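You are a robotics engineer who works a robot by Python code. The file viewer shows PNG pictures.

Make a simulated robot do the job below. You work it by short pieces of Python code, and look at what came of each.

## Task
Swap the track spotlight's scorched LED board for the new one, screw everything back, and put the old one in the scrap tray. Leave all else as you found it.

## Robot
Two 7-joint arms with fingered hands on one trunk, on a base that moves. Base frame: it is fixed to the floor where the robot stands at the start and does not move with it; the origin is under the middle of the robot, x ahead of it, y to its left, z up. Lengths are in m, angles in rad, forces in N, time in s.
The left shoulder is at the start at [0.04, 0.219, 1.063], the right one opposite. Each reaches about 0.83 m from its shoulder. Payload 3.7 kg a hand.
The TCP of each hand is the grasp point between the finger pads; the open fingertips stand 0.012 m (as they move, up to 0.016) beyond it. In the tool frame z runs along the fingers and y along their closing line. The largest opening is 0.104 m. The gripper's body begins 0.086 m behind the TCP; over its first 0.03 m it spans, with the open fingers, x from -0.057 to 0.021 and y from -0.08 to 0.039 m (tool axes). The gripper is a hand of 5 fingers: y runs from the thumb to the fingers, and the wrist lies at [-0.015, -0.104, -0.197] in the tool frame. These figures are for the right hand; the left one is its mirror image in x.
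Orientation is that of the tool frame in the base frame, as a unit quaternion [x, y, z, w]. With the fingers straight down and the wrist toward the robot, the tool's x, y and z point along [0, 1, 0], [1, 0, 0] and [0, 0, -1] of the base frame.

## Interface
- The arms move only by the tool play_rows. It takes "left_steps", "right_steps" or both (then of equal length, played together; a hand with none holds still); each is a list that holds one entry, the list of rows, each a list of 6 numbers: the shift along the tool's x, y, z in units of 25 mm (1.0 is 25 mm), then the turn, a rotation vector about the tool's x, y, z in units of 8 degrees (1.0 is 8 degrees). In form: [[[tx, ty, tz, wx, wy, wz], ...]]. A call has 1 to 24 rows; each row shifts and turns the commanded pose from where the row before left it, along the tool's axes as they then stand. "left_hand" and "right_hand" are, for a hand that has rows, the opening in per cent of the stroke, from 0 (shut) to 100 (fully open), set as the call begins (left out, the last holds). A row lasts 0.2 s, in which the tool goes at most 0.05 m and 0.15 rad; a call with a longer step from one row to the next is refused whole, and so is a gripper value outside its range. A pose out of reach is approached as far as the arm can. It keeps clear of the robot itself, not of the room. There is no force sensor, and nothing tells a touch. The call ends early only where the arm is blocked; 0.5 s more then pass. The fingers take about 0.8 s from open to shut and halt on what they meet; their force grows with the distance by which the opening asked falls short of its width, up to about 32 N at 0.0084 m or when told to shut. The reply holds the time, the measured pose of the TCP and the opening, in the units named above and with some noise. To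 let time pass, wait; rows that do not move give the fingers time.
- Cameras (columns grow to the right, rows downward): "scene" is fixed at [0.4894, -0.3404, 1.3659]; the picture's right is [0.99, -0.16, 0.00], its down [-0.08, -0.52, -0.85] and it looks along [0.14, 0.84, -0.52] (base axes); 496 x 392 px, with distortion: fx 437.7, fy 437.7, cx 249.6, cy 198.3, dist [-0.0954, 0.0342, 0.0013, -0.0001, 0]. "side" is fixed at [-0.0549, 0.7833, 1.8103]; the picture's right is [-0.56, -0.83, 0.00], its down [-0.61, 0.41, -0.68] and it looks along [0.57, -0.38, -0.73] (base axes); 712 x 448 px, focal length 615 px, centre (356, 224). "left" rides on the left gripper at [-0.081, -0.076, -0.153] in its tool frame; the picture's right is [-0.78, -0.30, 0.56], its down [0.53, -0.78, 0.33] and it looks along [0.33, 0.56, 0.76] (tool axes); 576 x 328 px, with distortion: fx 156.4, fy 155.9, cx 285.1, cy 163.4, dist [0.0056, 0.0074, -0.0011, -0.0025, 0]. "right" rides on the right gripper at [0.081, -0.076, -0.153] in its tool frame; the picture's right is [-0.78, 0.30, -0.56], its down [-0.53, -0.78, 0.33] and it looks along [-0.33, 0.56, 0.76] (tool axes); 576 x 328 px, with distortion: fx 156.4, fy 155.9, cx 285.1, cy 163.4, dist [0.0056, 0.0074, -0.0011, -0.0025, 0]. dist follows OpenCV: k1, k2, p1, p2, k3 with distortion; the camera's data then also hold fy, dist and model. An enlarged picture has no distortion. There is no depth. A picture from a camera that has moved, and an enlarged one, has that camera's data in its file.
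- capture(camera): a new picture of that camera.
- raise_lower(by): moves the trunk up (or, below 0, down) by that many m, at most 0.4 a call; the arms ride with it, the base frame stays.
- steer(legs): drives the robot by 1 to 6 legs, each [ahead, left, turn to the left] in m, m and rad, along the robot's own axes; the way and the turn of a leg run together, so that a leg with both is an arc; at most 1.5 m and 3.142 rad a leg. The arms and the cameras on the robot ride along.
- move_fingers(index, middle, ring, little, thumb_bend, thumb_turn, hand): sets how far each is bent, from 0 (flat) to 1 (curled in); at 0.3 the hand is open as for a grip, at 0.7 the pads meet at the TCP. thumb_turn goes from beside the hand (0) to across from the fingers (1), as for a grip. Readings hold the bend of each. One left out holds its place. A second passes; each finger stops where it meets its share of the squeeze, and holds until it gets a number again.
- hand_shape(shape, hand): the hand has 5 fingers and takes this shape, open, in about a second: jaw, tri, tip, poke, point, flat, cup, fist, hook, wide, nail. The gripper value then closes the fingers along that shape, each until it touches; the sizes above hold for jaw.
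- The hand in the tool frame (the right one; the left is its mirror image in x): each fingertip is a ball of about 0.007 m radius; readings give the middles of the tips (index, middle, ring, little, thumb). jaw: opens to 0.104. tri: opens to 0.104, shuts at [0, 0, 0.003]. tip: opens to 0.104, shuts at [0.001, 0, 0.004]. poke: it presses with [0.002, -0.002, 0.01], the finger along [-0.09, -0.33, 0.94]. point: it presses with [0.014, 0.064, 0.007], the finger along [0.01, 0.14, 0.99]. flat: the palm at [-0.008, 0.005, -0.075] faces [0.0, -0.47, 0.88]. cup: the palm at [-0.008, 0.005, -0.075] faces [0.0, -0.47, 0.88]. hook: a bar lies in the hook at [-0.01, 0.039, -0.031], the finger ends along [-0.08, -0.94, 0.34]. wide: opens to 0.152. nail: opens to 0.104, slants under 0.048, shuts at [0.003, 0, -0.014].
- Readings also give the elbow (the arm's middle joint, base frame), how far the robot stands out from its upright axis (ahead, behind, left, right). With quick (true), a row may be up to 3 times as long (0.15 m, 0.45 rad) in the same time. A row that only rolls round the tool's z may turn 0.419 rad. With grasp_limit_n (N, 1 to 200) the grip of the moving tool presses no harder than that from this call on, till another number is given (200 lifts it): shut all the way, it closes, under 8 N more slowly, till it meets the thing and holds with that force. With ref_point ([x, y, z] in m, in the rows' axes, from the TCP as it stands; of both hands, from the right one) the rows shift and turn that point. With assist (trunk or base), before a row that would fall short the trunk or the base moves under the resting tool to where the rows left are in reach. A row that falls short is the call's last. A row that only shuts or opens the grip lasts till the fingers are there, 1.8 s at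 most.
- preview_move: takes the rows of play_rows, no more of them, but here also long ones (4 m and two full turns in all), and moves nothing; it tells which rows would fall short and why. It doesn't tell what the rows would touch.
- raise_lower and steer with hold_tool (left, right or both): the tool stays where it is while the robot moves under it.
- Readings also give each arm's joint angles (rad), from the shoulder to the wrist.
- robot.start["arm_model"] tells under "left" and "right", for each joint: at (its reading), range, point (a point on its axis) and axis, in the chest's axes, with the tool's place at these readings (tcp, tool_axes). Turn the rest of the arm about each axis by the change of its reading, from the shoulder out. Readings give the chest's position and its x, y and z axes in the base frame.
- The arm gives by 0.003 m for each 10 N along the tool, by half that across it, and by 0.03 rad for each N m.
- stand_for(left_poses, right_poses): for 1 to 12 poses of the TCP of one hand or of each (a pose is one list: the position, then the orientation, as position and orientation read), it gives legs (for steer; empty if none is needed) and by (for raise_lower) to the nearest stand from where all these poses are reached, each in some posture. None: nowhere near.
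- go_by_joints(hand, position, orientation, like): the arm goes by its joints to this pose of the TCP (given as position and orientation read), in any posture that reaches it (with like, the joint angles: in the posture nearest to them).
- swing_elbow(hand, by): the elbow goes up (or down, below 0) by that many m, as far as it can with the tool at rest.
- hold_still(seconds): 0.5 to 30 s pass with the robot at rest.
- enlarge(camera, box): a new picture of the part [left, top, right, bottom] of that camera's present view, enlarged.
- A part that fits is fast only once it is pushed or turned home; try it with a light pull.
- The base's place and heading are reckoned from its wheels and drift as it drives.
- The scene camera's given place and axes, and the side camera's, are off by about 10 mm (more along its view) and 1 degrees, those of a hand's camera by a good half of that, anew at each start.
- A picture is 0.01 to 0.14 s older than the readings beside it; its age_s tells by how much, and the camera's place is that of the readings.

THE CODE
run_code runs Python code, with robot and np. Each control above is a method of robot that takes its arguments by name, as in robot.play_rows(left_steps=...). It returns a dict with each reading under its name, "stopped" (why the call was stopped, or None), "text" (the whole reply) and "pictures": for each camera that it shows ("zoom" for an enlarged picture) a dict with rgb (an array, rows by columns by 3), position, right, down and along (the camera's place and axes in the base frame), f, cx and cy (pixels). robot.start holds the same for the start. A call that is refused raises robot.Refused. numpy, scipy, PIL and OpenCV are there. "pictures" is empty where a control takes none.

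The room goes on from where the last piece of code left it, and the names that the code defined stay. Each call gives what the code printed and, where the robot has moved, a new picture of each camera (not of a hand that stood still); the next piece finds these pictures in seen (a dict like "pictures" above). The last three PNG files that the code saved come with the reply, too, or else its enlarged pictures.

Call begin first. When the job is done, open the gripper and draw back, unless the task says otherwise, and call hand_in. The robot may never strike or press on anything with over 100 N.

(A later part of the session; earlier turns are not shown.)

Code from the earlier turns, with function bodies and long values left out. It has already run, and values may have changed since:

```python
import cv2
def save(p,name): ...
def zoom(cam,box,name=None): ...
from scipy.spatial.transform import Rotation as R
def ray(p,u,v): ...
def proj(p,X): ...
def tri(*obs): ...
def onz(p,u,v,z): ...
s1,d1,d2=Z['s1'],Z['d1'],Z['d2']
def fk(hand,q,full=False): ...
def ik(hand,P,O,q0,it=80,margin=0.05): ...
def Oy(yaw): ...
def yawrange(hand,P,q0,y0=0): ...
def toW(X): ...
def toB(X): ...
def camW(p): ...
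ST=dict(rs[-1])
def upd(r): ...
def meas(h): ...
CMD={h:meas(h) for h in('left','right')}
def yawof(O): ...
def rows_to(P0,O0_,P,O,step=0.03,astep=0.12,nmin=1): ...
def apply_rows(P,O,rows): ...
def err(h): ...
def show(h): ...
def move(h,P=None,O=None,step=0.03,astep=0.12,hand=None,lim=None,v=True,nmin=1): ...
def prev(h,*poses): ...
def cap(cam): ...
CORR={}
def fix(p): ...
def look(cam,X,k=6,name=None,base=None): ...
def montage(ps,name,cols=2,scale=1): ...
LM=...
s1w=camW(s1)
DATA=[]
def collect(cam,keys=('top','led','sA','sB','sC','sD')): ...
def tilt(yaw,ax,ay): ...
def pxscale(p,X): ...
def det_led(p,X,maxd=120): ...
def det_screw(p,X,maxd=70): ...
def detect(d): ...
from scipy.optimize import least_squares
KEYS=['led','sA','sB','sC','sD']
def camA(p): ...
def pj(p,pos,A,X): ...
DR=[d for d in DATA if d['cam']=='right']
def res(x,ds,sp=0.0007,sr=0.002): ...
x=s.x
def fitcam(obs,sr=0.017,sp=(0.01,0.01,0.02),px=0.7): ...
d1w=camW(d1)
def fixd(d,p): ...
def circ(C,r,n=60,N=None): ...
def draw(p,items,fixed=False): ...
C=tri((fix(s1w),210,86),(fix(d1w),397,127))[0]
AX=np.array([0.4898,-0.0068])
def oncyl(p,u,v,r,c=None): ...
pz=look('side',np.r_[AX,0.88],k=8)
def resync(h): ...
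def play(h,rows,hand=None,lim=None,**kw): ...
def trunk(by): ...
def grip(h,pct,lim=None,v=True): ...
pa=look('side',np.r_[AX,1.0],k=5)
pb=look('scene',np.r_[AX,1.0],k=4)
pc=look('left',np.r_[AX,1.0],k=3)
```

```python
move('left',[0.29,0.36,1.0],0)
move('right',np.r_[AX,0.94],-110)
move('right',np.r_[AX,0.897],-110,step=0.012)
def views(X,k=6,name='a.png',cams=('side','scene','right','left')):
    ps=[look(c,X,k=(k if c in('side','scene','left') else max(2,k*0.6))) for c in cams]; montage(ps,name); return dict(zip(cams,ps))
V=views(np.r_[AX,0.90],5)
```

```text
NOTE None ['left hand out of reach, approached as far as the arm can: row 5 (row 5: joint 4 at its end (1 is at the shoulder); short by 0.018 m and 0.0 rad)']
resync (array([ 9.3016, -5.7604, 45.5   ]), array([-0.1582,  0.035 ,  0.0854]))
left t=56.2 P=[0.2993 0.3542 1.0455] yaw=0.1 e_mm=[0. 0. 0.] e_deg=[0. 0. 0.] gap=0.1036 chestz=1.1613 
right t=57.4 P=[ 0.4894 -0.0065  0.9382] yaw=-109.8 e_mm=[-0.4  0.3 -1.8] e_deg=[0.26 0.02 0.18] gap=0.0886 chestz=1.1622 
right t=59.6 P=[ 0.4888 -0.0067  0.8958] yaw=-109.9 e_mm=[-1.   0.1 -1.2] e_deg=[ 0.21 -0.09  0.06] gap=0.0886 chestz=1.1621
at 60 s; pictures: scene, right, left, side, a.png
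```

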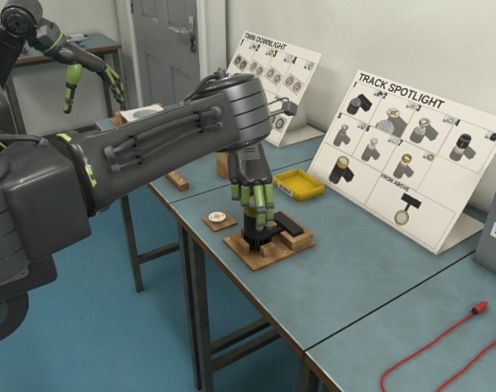

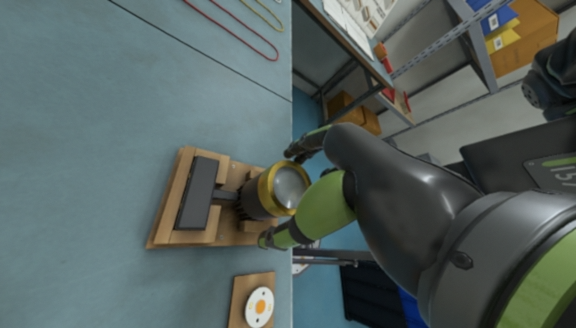

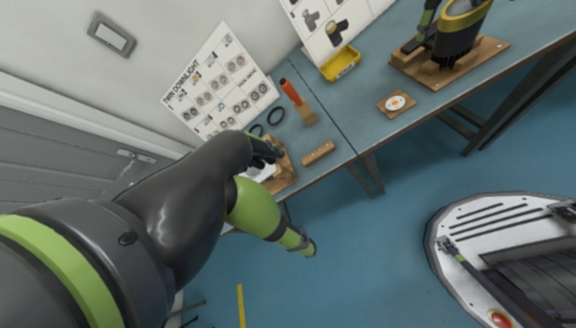

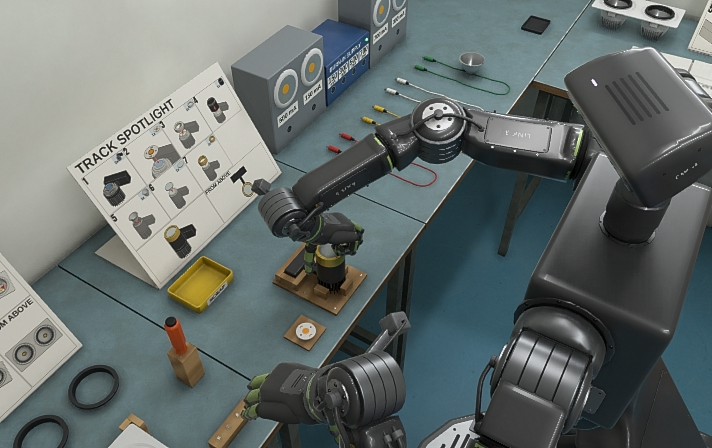

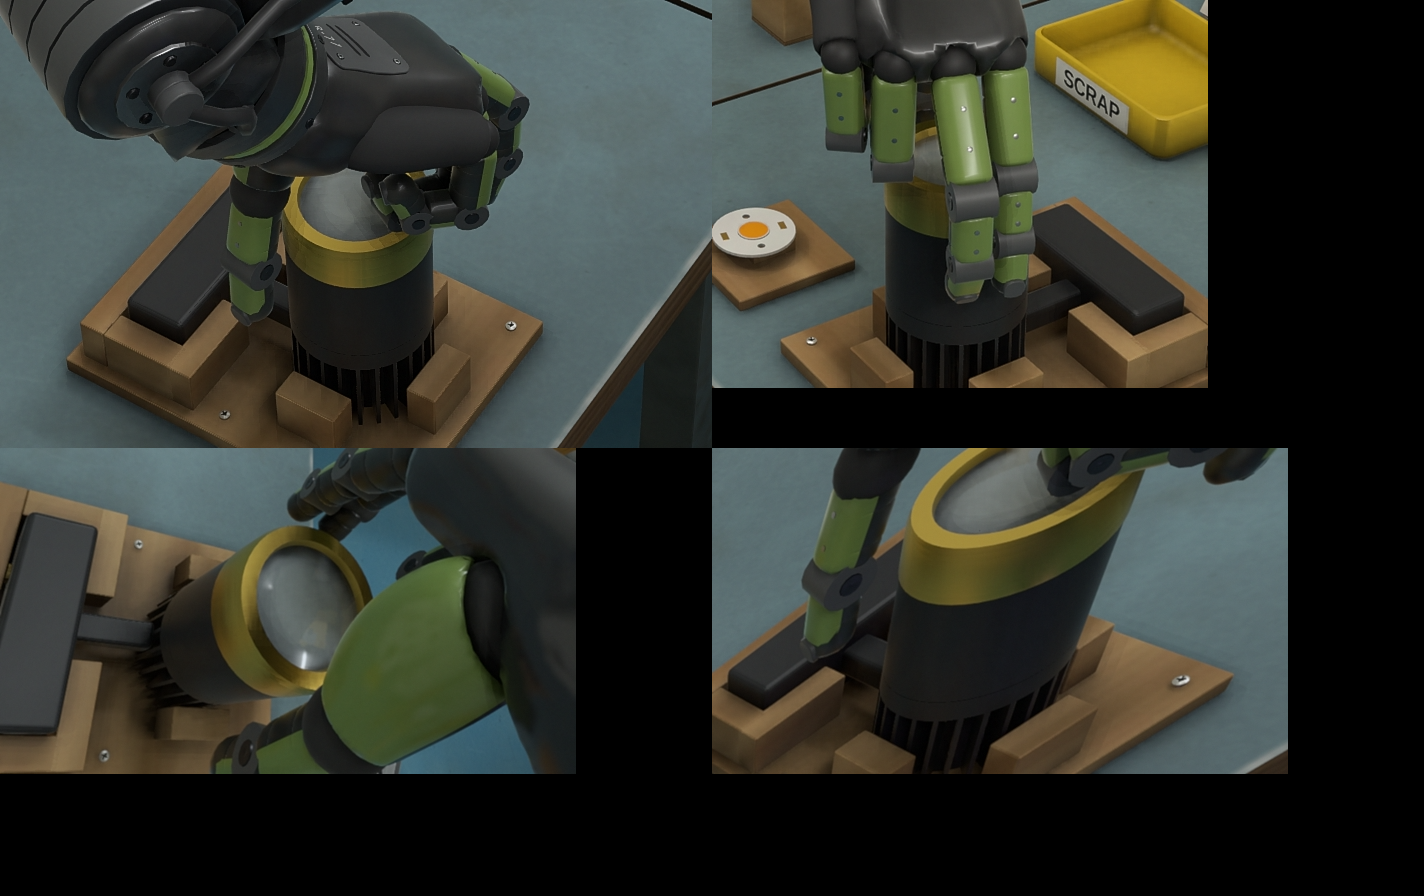

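```python
move('right',np.r_[AX+[0.0007,0],0.891],-110,step=0.004); print(ST['right_bend'],ST['right_fingertips'])
grip('right',65)
grip('right',0,lim=30)
V=views(np.r_[AX,0.885],6)
```

```text
right t=60.6 P=[ 0.4903 -0.0069  0.8914] yaw=-109.9 e_mm=[-0.2 -0.1  0.4] e_deg=[ 0.21 -0.09  0.06] gap=0.0886 chestz=1.166 
[0.36, 0.36, 0.95, 0.96, 0.37, 0.98] [[0.0093, 0.0499, 0.0032], [-0.0091, 0.052, 0.004], [-0.0246, -0.0071, -0.0561], [-0.036, -0.008, -0.062], [0.0002, -0.0527, 0.0036]]
right t=62.2 P=[ 0.4896 -0.0059  0.8901] yaw=-109.9 e_mm=[-0.9  0.9 -0.9] e_deg=[0.26 0.02 0.06] gap=0.0666 chestz=1.1668 
   tips [[0.0081, 0.041, 0.0042], [-0.0086, 0.0408, 0.0042], [0.0006, -0.0425, 0.0041]] [0.44, 0.44, 0.95, 0.96, 0.45, 0.99]
right t=64.2 P=[ 0.4894 -0.0056  0.8901] yaw=-109.8 e_mm=[-1.1  1.2 -0.9] e_deg=[ 0.36 -0.03  0.18] gap=0.0434 chestz=1.1668 
   tips [[0.0095, 0.0324, 0.0038], [-0.0092, 0.0319, 0.0048], [-0.0006, -0.0327, 0.0034]] [0.5, 0.51, 1.0, 1.0, 0.55, 1.0]
at 64 s; pictures: scene, right, side, a.png
```

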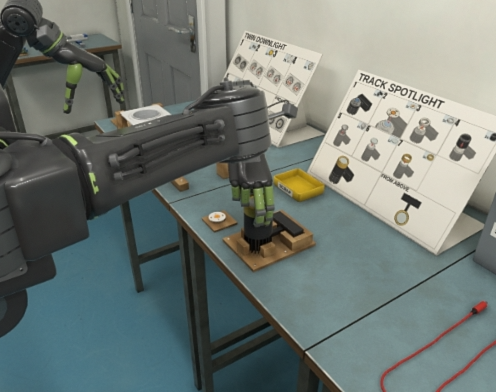

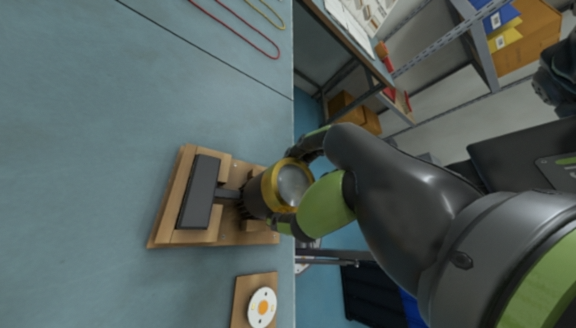

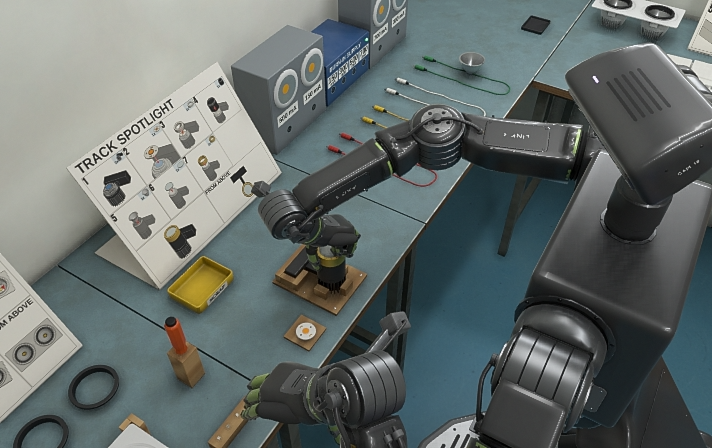

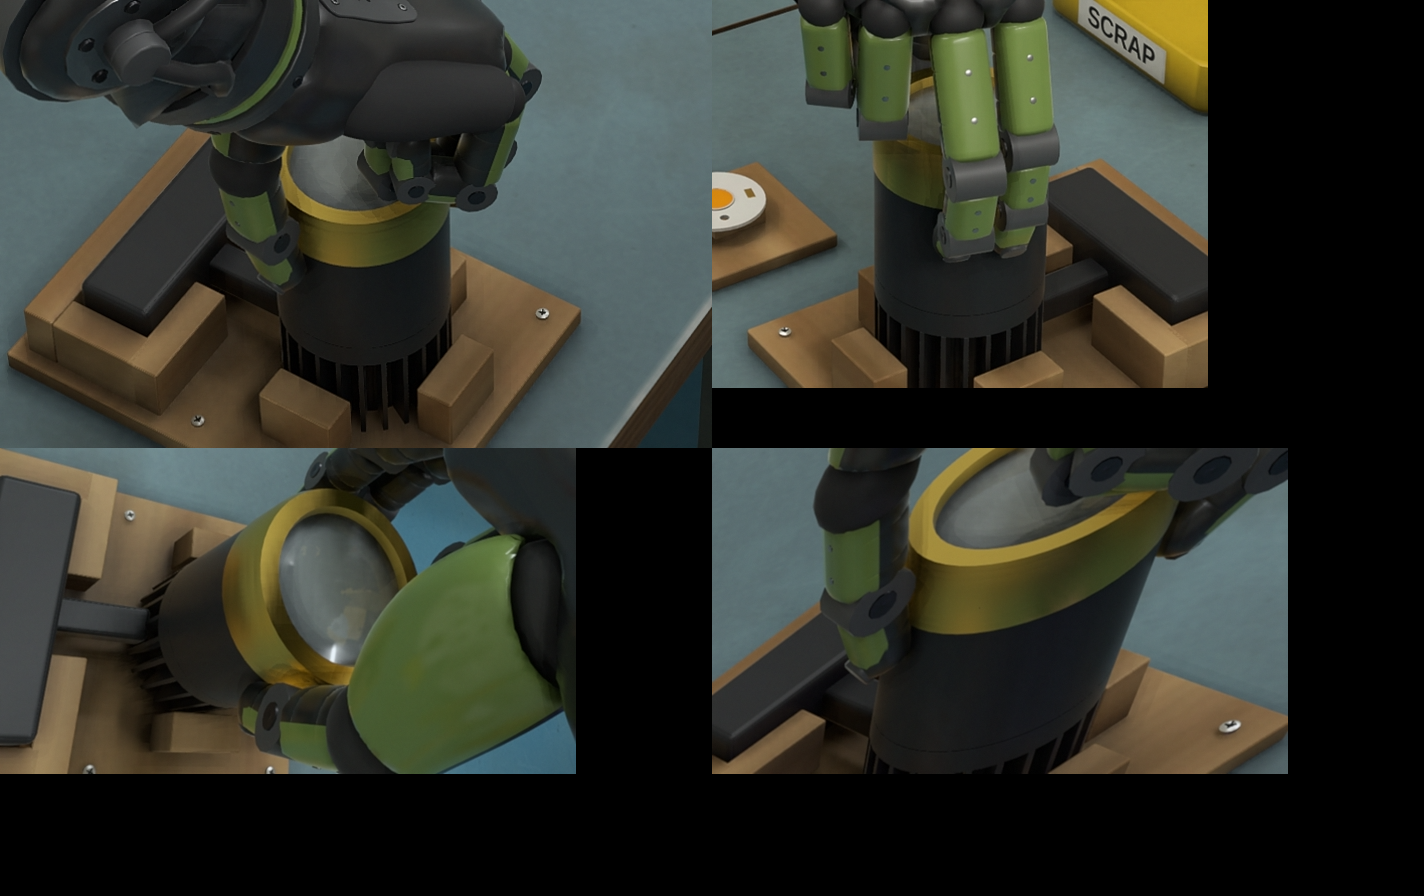

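```python
for y in(-105,-100,-92,-80,-60):
    move('right',None,y,astep=0.05); print('    ',np.array(ST['right_fingertips'])[[0,1,4]].tolist())
V=views(np.r_[AX,0.865],6)
```

```text
right t=65.1 P=[ 0.4885 -0.0064  0.8909] yaw=-105.5 e_mm=[-2.   0.4 -0.1] e_deg=[ 0.32 -0.12 -0.46] gap=0.0435 chestz=1.1612 
     [[0.0095, 0.0324, 0.0038], [-0.0085, 0.0305, 0.0031], [0.0028, -0.0322, 0.0028]]
right t=66.2 P=[ 0.4879 -0.0065  0.8908] yaw=-100.7 e_mm=[-2.6  0.3 -0.2] e_deg=[ 0.21  0.29 -0.73] gap=0.0435 chestz=1.1614 
     [[0.0079, 0.0333, 0.0039], [-0.0101, 0.0299, 0.0036], [0.0055, -0.0325, 0.0022]]
right t=67.1 P=[ 0.489  -0.0067  0.8902] yaw=-92.7 e_mm=[-1.5  0.1 -0.8] e_deg=[ 0.14  0.08 -0.72] gap=0.0434 chestz=1.1596 
     [[0.0076, 0.0319, 0.0042], [-0.0111, 0.0313, 0.0036], [-0.0008, -0.0319, 0.0025]]
right t=68.5 P=[ 0.49   -0.0074  0.8906] yaw=-80.0 e_mm=[-0.5 -0.6 -0.4] e_deg=[0.03 0.23 0.04] gap=0.0426 chestz=1.168 
     [[0.0084, 0.032, 0.0041], [-0.009, 0.032, 0.0043], [-0.0022, -0.0324, 0.0024]]
right t=70.2 P=[ 0.4902 -0.0056  0.8908] yaw=-60.0 e_mm=[-0.3  1.2 -0.2] e_deg=[0.1  0.35 0.05] gap=0.0429 chestz=1.166 
     [[0.0084, 0.032, 0.0041], [-0.0085, 0.0309, 0.0036], [-0.0001, -0.0335, 0.0026]]
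at 70 s; pictures: scene, right, side, a.png
```

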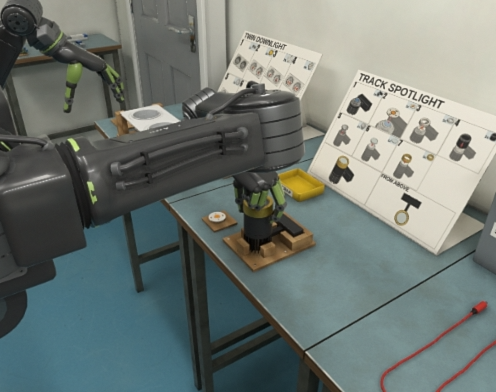

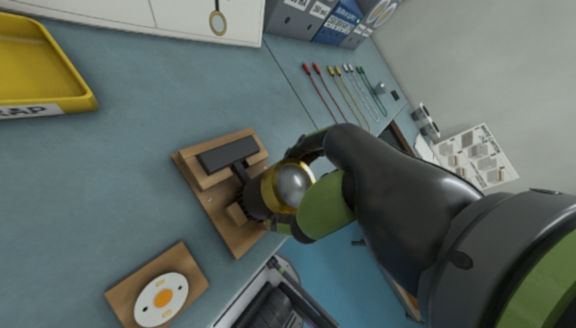

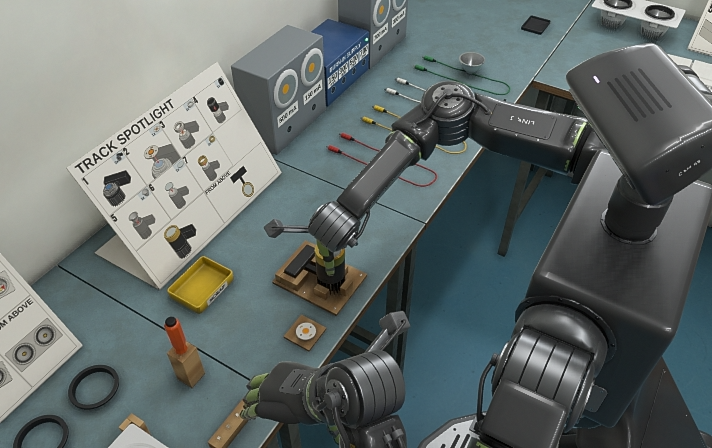

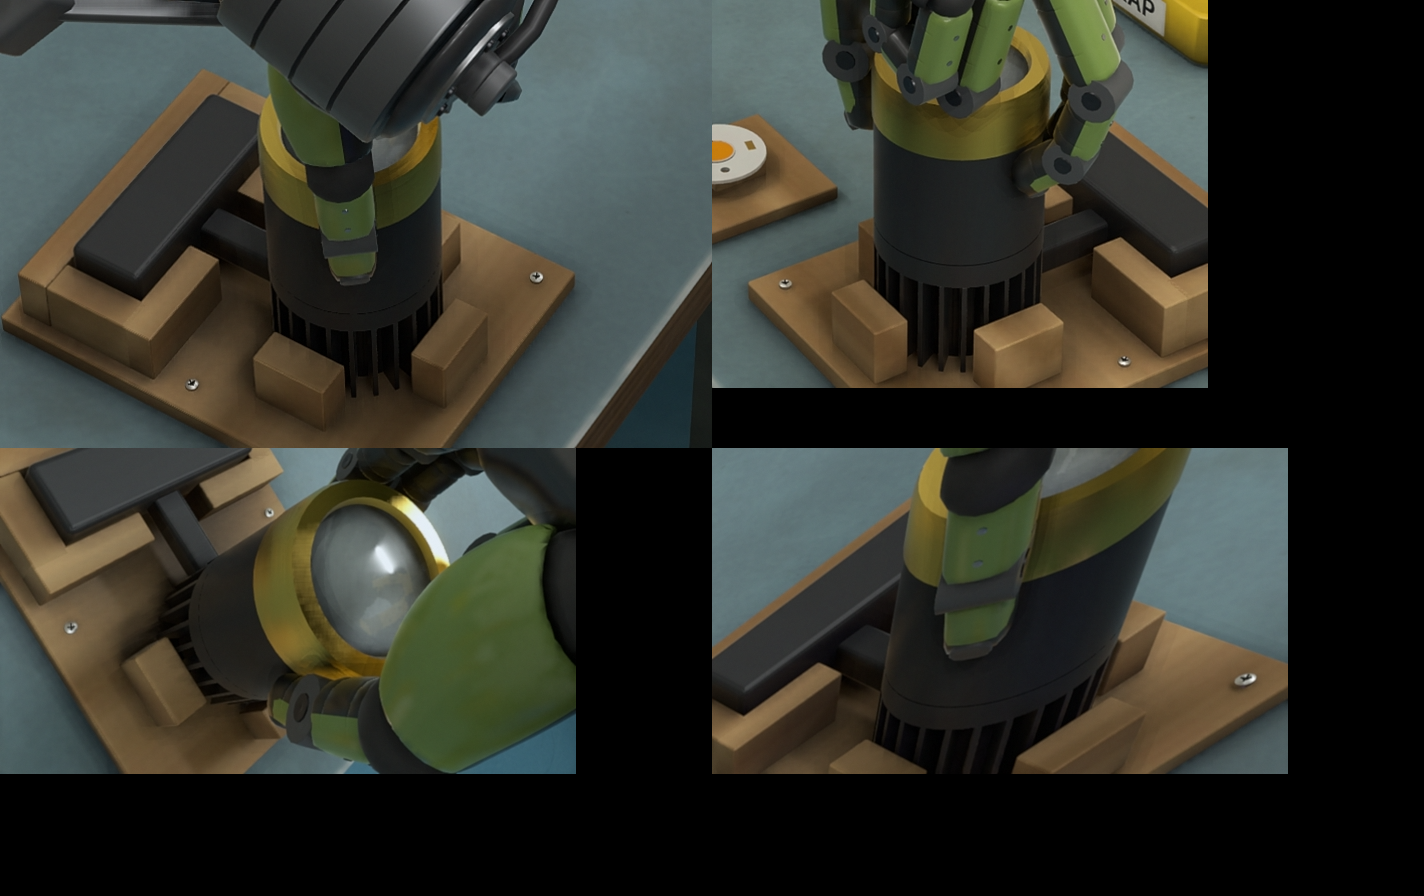

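```python
move('right',np.r_[AX+[0.0004,0],0.8917],-5,astep=0.1)
move('right',np.r_[AX+[0.0004,0],0.892],50,astep=0.1)
grip('right',72)
move('right',None,-110,astep=0.15)
pa=look('scene',np.r_[AX,0.855],k=10); pb=look('side',np.r_[AX,0.855],k=10)
montage([pa,pb],'a.png')
```

```text
right t=72.6 P=[ 0.4912 -0.0069  0.8911] yaw=-4.9 e_mm=[ 1.  -0.1 -0.6] e_deg=[-0.03  0.51  0.13] gap=0.0432 chestz=1.1659 
right t=75.0 P=[ 0.4915 -0.007   0.892 ] yaw=49.7 e_mm=[ 1.3 -0.2 -0. ] e_deg=[ 0.04 -0.16 -0.27] gap=0.043 chestz=1.1664 
right t=76.3 P=[ 0.49   -0.0072  0.89  ] yaw=50.0 e_mm=[-0.2 -0.4 -2. ] e_deg=[ 0.06  0.1  -0.04] gap=0.0748 chestz=1.1664 
   tips [[0.0087, 0.0444, 0.0037], [-0.009, 0.0454, 0.0051], [0.0002, -0.0459, 0.0028]] [0.41, 0.41, 0.96, 0.97, 0.42, 0.99]
right t=80.6 P=[ 0.4898 -0.006   0.8912] yaw=-110.2 e_mm=[-0.4  0.8 -0.8] e_deg=[-0.17  0.19 -0.17] gap=0.0745 chestz=1.169
at 81 s; pictures: scene, right, side, a.png
```

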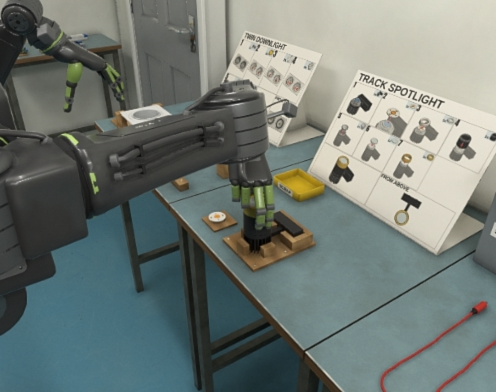

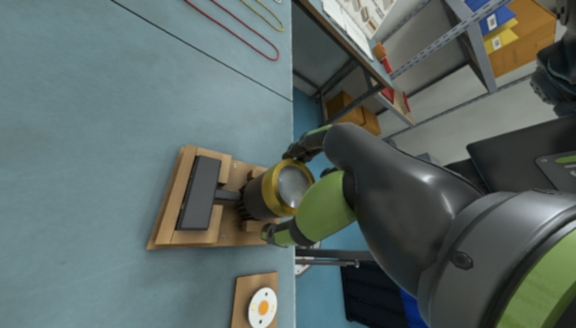

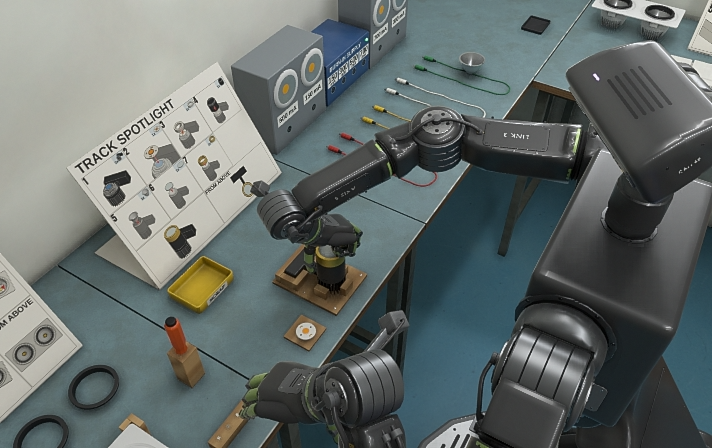

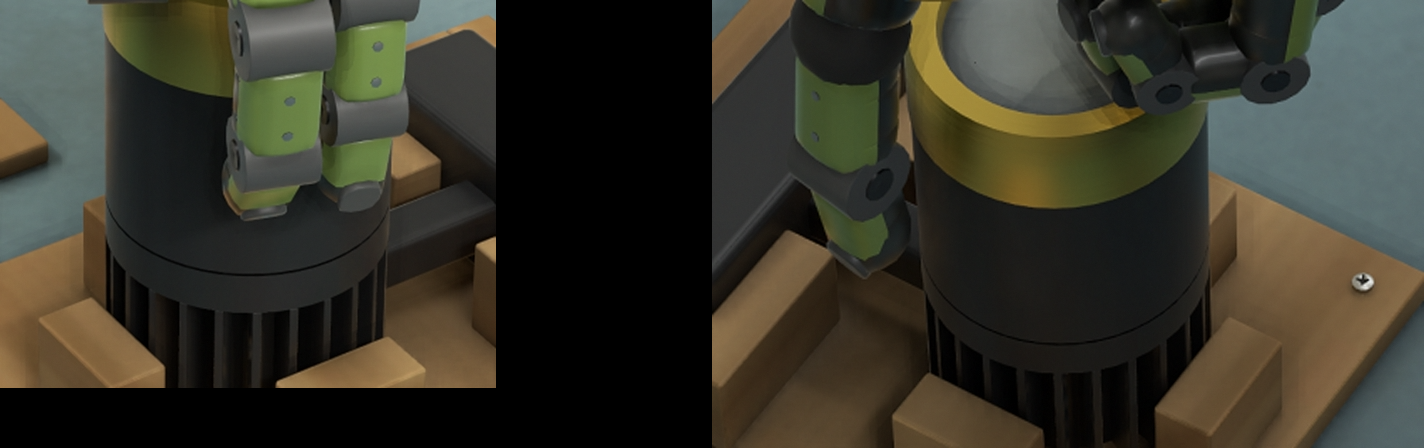

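```python
from scipy.ndimage import map_coordinates,gaussian_filter1d
def profile(p,r,zs,c=None,da=25,a0=0,chan=None):
    c=AX if c is None else c
    q=fix(p); v=q['position'][:2]-c; a=np.arctan2(v[1],v[0])+np.radians(a0+np.linspace(-da,da,21))
    X=np.array([[c[0]+r*np.cos(t),c[1]+r*np.sin(t),z] for z in zs for t in a]); uv=proj(q,X)
    im=np.asarray(p['rgb']).astype(float)
    g=im.mean(2) if chan is None else chan(im)
    return np.median(map_coordinates(g,[uv[:,1],uv[:,0]],order=1,mode='nearest').reshape(len(zs),-1),1)
def bezel_z(p,z0=0.899,**k):
    zs=np.arange(z0-0.008,z0+0.010,0.00005); g=gaussian_filter1d(profile(p,0.0285,zs,chan=lambda im:im[...,0]-im[...,2],**k),4)
    return zs[np.argmax(np.diff(g))]
print('start',bezel_z(d1w),bezel_z(pz),'now',bezel_z(pb))
ZG=0.8912; TURN=145
def stroke_off(y0=-110,y1=50,rise=0.0006):
    global ZG,TURN
    move('right',np.r_[AX+[0.0003,0],ZG],y0,v=False)
    grip('right',0,lim=20,v=False)
    move('right',np.r_[AX+[0.0003,0],ZG+rise],y1,astep=0.125); TURN+=y1-y0
    pe=look('side',np.r_[AX,0.875],k=8)
    grip('right',72,v=False); ZG+=rise
    move('right',None,y0,astep=0.15,v=False)
    p=look('side',np.r_[AX,0.875],k=8); p2=look('scene',np.r_[AX,0.86],k=10)
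    print('turn',TURN,'bezel z',bezel_z(pe),bezel_z(p)); return p,p2
ims=[]
for i in range(2): ims+=stroke_off()
montage(ims,'a.png')
```

```text
start 0.8970499999999993 0.8970499999999993 now 0.8965499999999994
right t=88.3 P=[ 0.4908 -0.0058  0.8902] yaw=50.3 e_mm=[ 0.7  1.  -1.6] e_deg=[0.06 0.1  0.31] gap=0.0472 chestz=1.1687 
turn 305 bezel z 0.8972499999999993 0.8970999999999993
right t=101.1 P=[ 0.4913 -0.0064  0.8905] yaw=50.4 e_mm=[ 1.2  0.4 -1.9] e_deg=[ 0.19 -0.12  0.43] gap=0.0464 chestz=1.176 
turn 465 bezel z 0.8980499999999992 0.8981999999999992
at 107 s; pictures: scene, side, a.png
```

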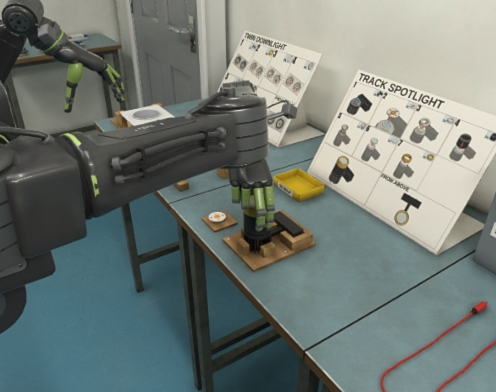

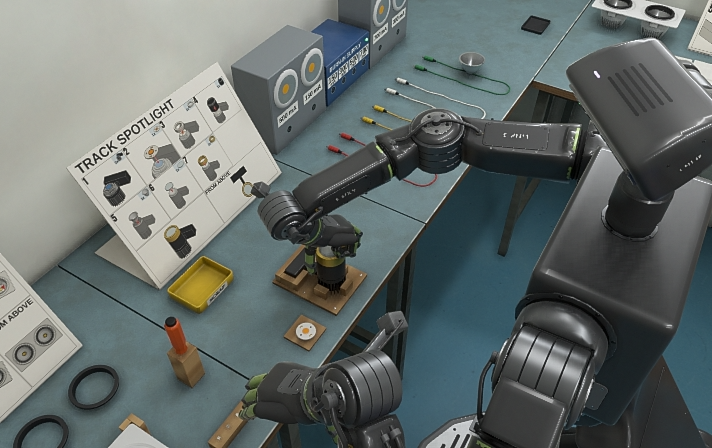

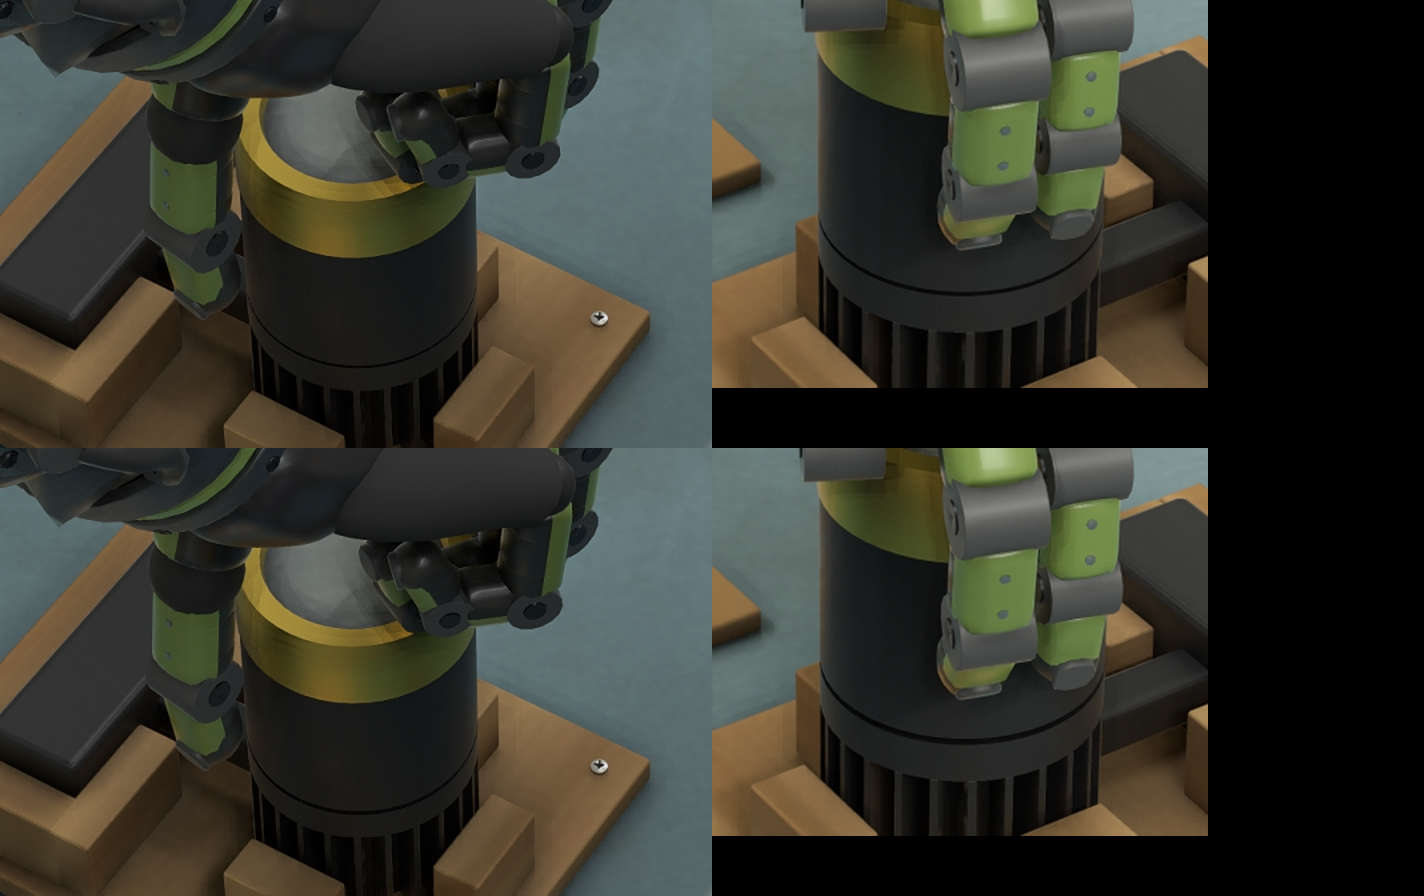

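```python
def seam(p,da=20):
    zs=np.arange(0.842,0.866,0.00005); g=gaussian_filter1d(profile(p,0.028,zs,da=da),2)
    m=zs>0.850; i=np.argmin(np.where(m,g,999)); lo=g[i]
    up=np.median(g[zs>0.862]); dn=np.median(g[(zs>zs[i]-0.005)&(zs<zs[i]-0.003)])
    a=i
    while g[a]<(lo+dn)/2 and a>0:a-=1
    b=i
    while g[b]<(lo+up)/2 and b<len(g)-1:b+=1
    return round(zs[a],4),round((zs[b]-zs[a])*1000,2)
print(seam(pa),seam(ims[1]),seam(ims[3]))
ims=[]
for i in range(3):
    ims+=stroke_off(rise=0.0005); print(seam(ims[-1]),seam(ims[-2]))
montage(ims[1::2],'a.png',cols=3)
```

```text
(np.float64(0.8551), np.float64(0.7)) (np.float64(0.855), np.float64(1.05)) (np.float64(0.8549), np.float64(1.4))
right t=114.6 P=[ 0.4903 -0.0055  0.8903] yaw=50.4 e_mm=[ 0.2  1.3 -2.6] e_deg=[0.06 0.1  0.43] gap=0.0465 chestz=1.1607 
turn 625 bezel z 0.8977999999999993 0.8977499999999993
(np.float64(0.8552), np.float64(1.9)) (np.float64(0.8536), np.float64(1.9))
right t=127.3 P=[ 0.4904 -0.0054  0.8913] yaw=50.3 e_mm=[ 0.3  1.4 -2.1] e_deg=[0.41 0.01 0.31] gap=0.0469 chestz=1.1642 
turn 785 bezel z 0.8981999999999992 0.8982499999999992
(np.float64(0.8552), np.float64(2.3)) (np.float64(0.8536), np.float64(2.35))
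right t=139.8 P=[ 0.4907 -0.0051  0.891 ] yaw=50.7 e_mm=[ 0.6  1.7 -2.9] e_deg=[-0.1   0.06  0.66] gap=0.0464 chestz=1.1669 
turn 945 bezel z 0.8980999999999992 0.8987999999999992
(np.float64(0.8552), np.float64(2.35)) (np.float64(0.8537), np.float64(2.8))
at 145 s; pictures: scene, right, side, a.png
```

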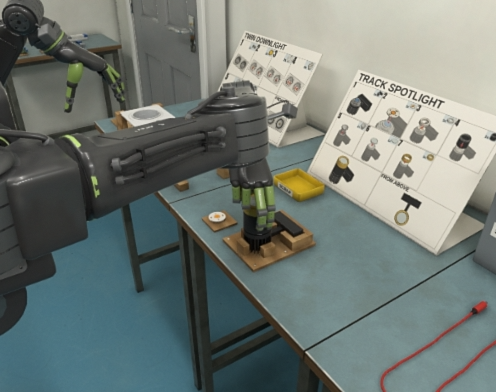

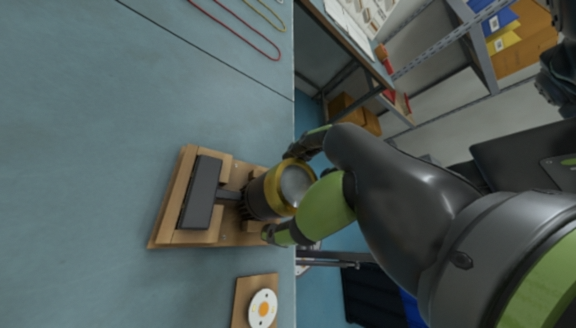

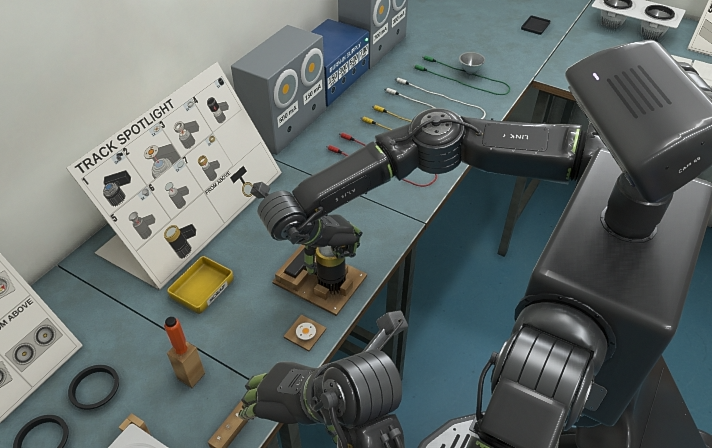

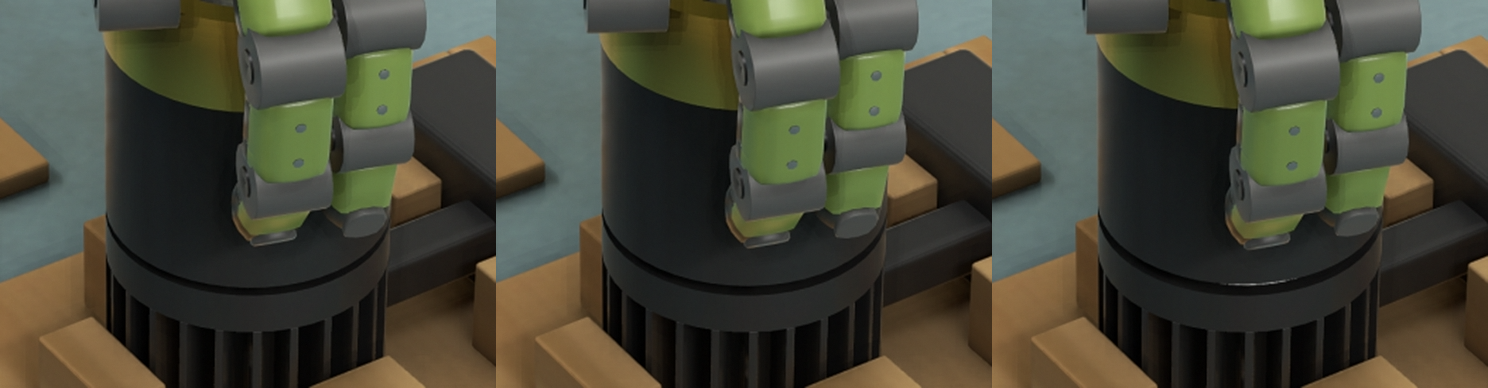

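```python
show('right')
ims=[]
for i in range(3):
    ims+=stroke_off(rise=0.0004); print(seam(ims[-1]),seam(ims[-2])); show('right')
montage(ims[1::2],'a.png',cols=3)
```

```text
right t=145.4 P=[ 0.4901 -0.0058  0.8899] yaw=-109.6 e_mm=[-0.  1. -4.] e_deg=[-0.11  0.04  0.41] gap=0.0736 chestz=1.1704 
right t=152.4 P=[ 0.4896 -0.0055  0.8899] yaw=50.8 e_mm=[-0.5  1.3 -4.4] e_deg=[ 0.19 -0.12  0.77] gap=0.0466 chestz=1.1687 
turn 1105 bezel z 0.8992499999999991 0.8990999999999991
(np.float64(0.8552), np.float64(2.3)) (np.float64(0.8536), np.float64(3.1))
right t=158.1 P=[ 0.4907 -0.0045  0.8914] yaw=-109.6 e_mm=[ 0.6  2.3 -2.9] e_deg=[-0.12  0.3   0.41] gap=0.0768 chestz=1.1666 
right t=165.1 P=[ 0.4903 -0.0065  0.8911] yaw=51.0 e_mm=[ 0.2  0.3 -3.6] e_deg=[ 0.1  -0.06  1.01] gap=0.0467 chestz=1.1728 
turn 1265 bezel z 0.8983499999999992 0.8985999999999992
(np.float64(0.8552), np.float64(2.3)) (np.float64(0.8535), np.float64(2.75))
right t=170.9 P=[ 0.4903 -0.0042  0.8911] yaw=-109.3 e_mm=[ 0.2  2.6 -3.6] e_deg=[0.04 0.11 0.75] gap=0.0777 chestz=1.1648 
right t=177.6 P=[ 0.4905 -0.0069  0.8903] yaw=50.9 e_mm=[ 0.4 -0.1 -4.8] e_deg=[0.32 0.07 0.88] gap=0.047 chestz=1.1711 
turn 1425 bezel z 0.8977999999999993 0.8986499999999992
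(np.float64(0.8552), np.float64(2.3)) (np.float64(0.8536), np.float64(2.7))
right t=183.2 P=[ 0.4888 -0.0045  0.8898] yaw=-109.2 e_mm=[-1.3  2.3 -5.3] e_deg=[-0.04  0.51  0.75] gap=0.0758 chestz=1.1677
at 183 s; pictures: scene, side, a.png
```

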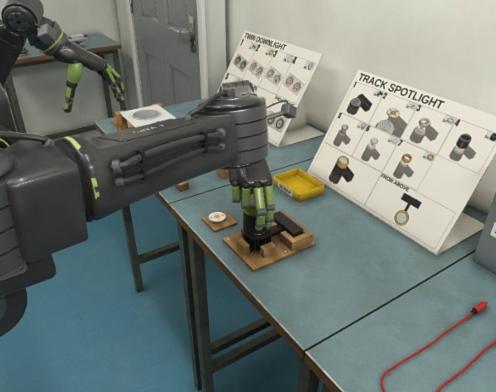

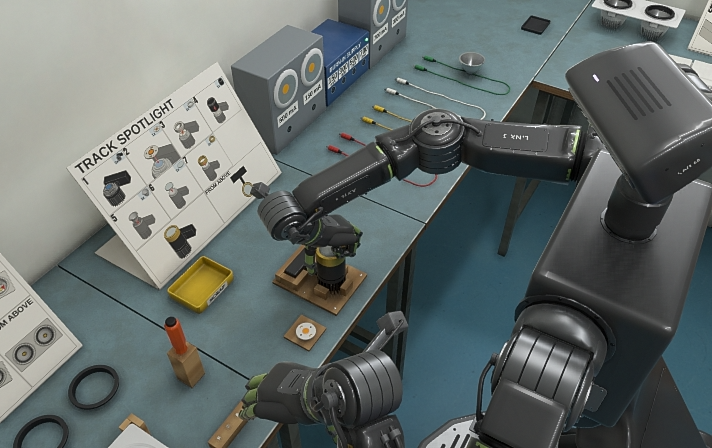

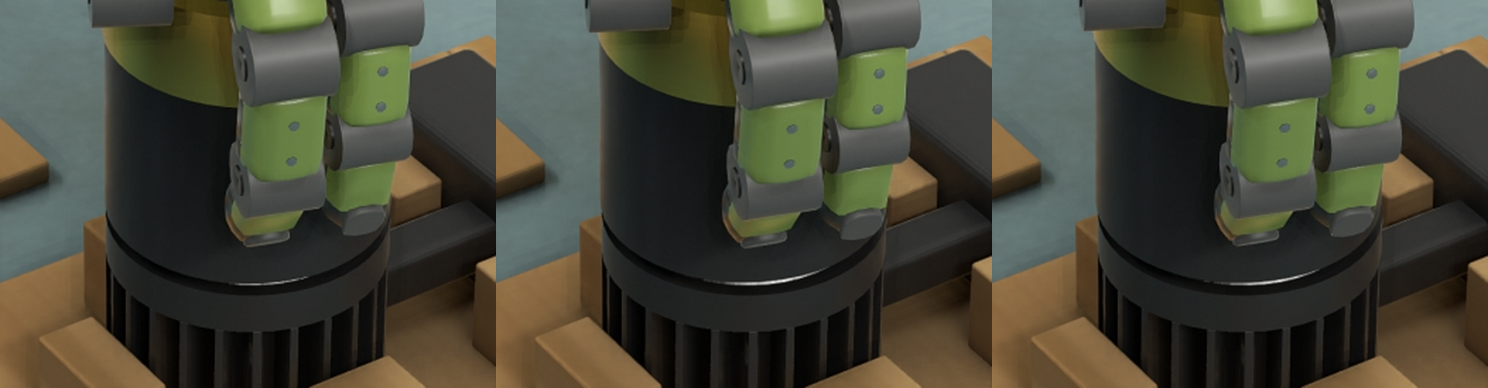

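```python
resync('right')
move('right',np.r_[AX+[0.0,0.0005],0.8935],-90)
grip('right',0,lim=20)
move('right',CMD['right'][0]+[0,0,0.004],step=0.001)
V=views(np.r_[AX,0.86],7)
```

```text
right t=184.1 P=[ 0.4905 -0.0058  0.8941] yaw=-89.9 e_mm=[0.7 0.5 0.6] e_deg=[-0.16 -0.2   0.09] gap=0.0758 chestz=1.1677 
right t=185.6 P=[ 0.4907 -0.0054  0.8939] yaw=-90.0 e_mm=[0.9 0.9 0.4] e_deg=[-0.05 -0.22 -0.02] gap=0.0499 chestz=1.1677 
   tips [[0.009, 0.0315, 0.0044], [-0.0086, 0.0329, 0.004], [-0.0003, -0.034, 0.0032]] [0.51, 0.51, 0.97, 0.98, 0.51, 1.0]
right t=186.9 P=[ 0.492  -0.0068  0.8974] yaw=-90.0 e_mm=[ 2.2 -0.5 -0.1] e_deg=[-0.05 -0.22 -0.02] gap=0.0471 chestz=1.1677
at 187 s; pictures: scene, right, side, a.png
```

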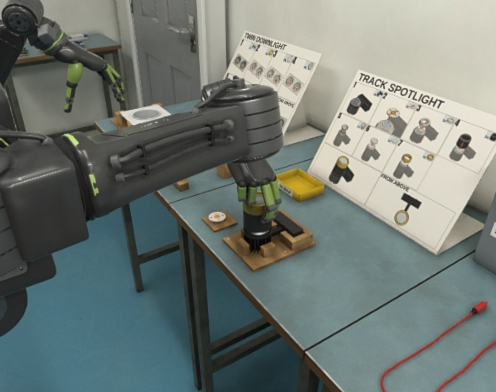

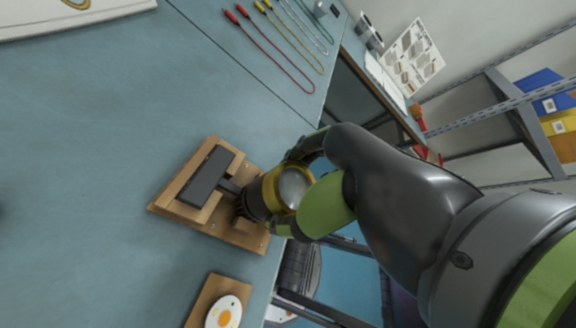

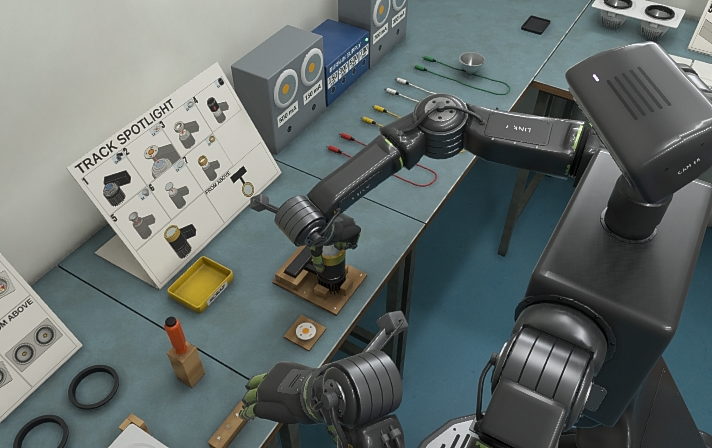

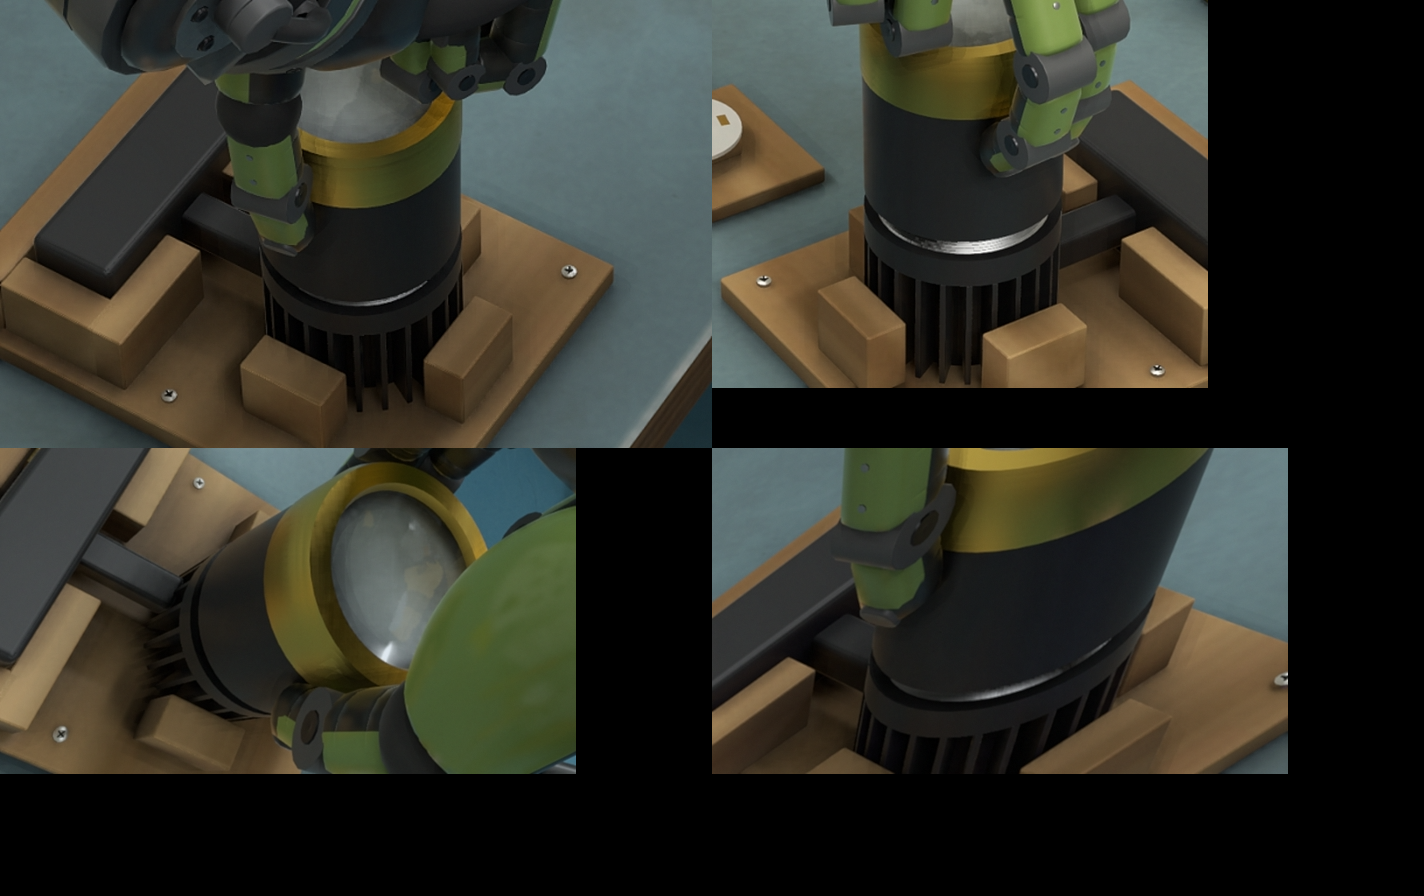

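```python
move('right',CMD['right'][0]+[-0.001,0,0.015],step=0.002)
pa=look('scene',np.r_[AX,0.87],k=8)
move('right',CMD['right'][0]+[0,0,0.02],step=0.003)
V=views(np.r_[AX,0.875],7); save(pa,'b.png')
```

```text
right t=188.7 P=[ 0.4896 -0.008   0.9126] yaw=-90.0 e_mm=[ 0.8 -1.7  0.1] e_deg=[-0.05 -0.22 -0.02] gap=0.0466 chestz=1.1677 
right t=190.6 P=[ 0.4903 -0.0077  0.9321] yaw=-90.0 e_mm=[ 1.5 -1.4 -0.4] e_deg=[-0.05 -0.22 -0.02] gap=0.0463 chestz=1.1677
at 191 s; pictures: scene, right, side, a.png, b.png
```

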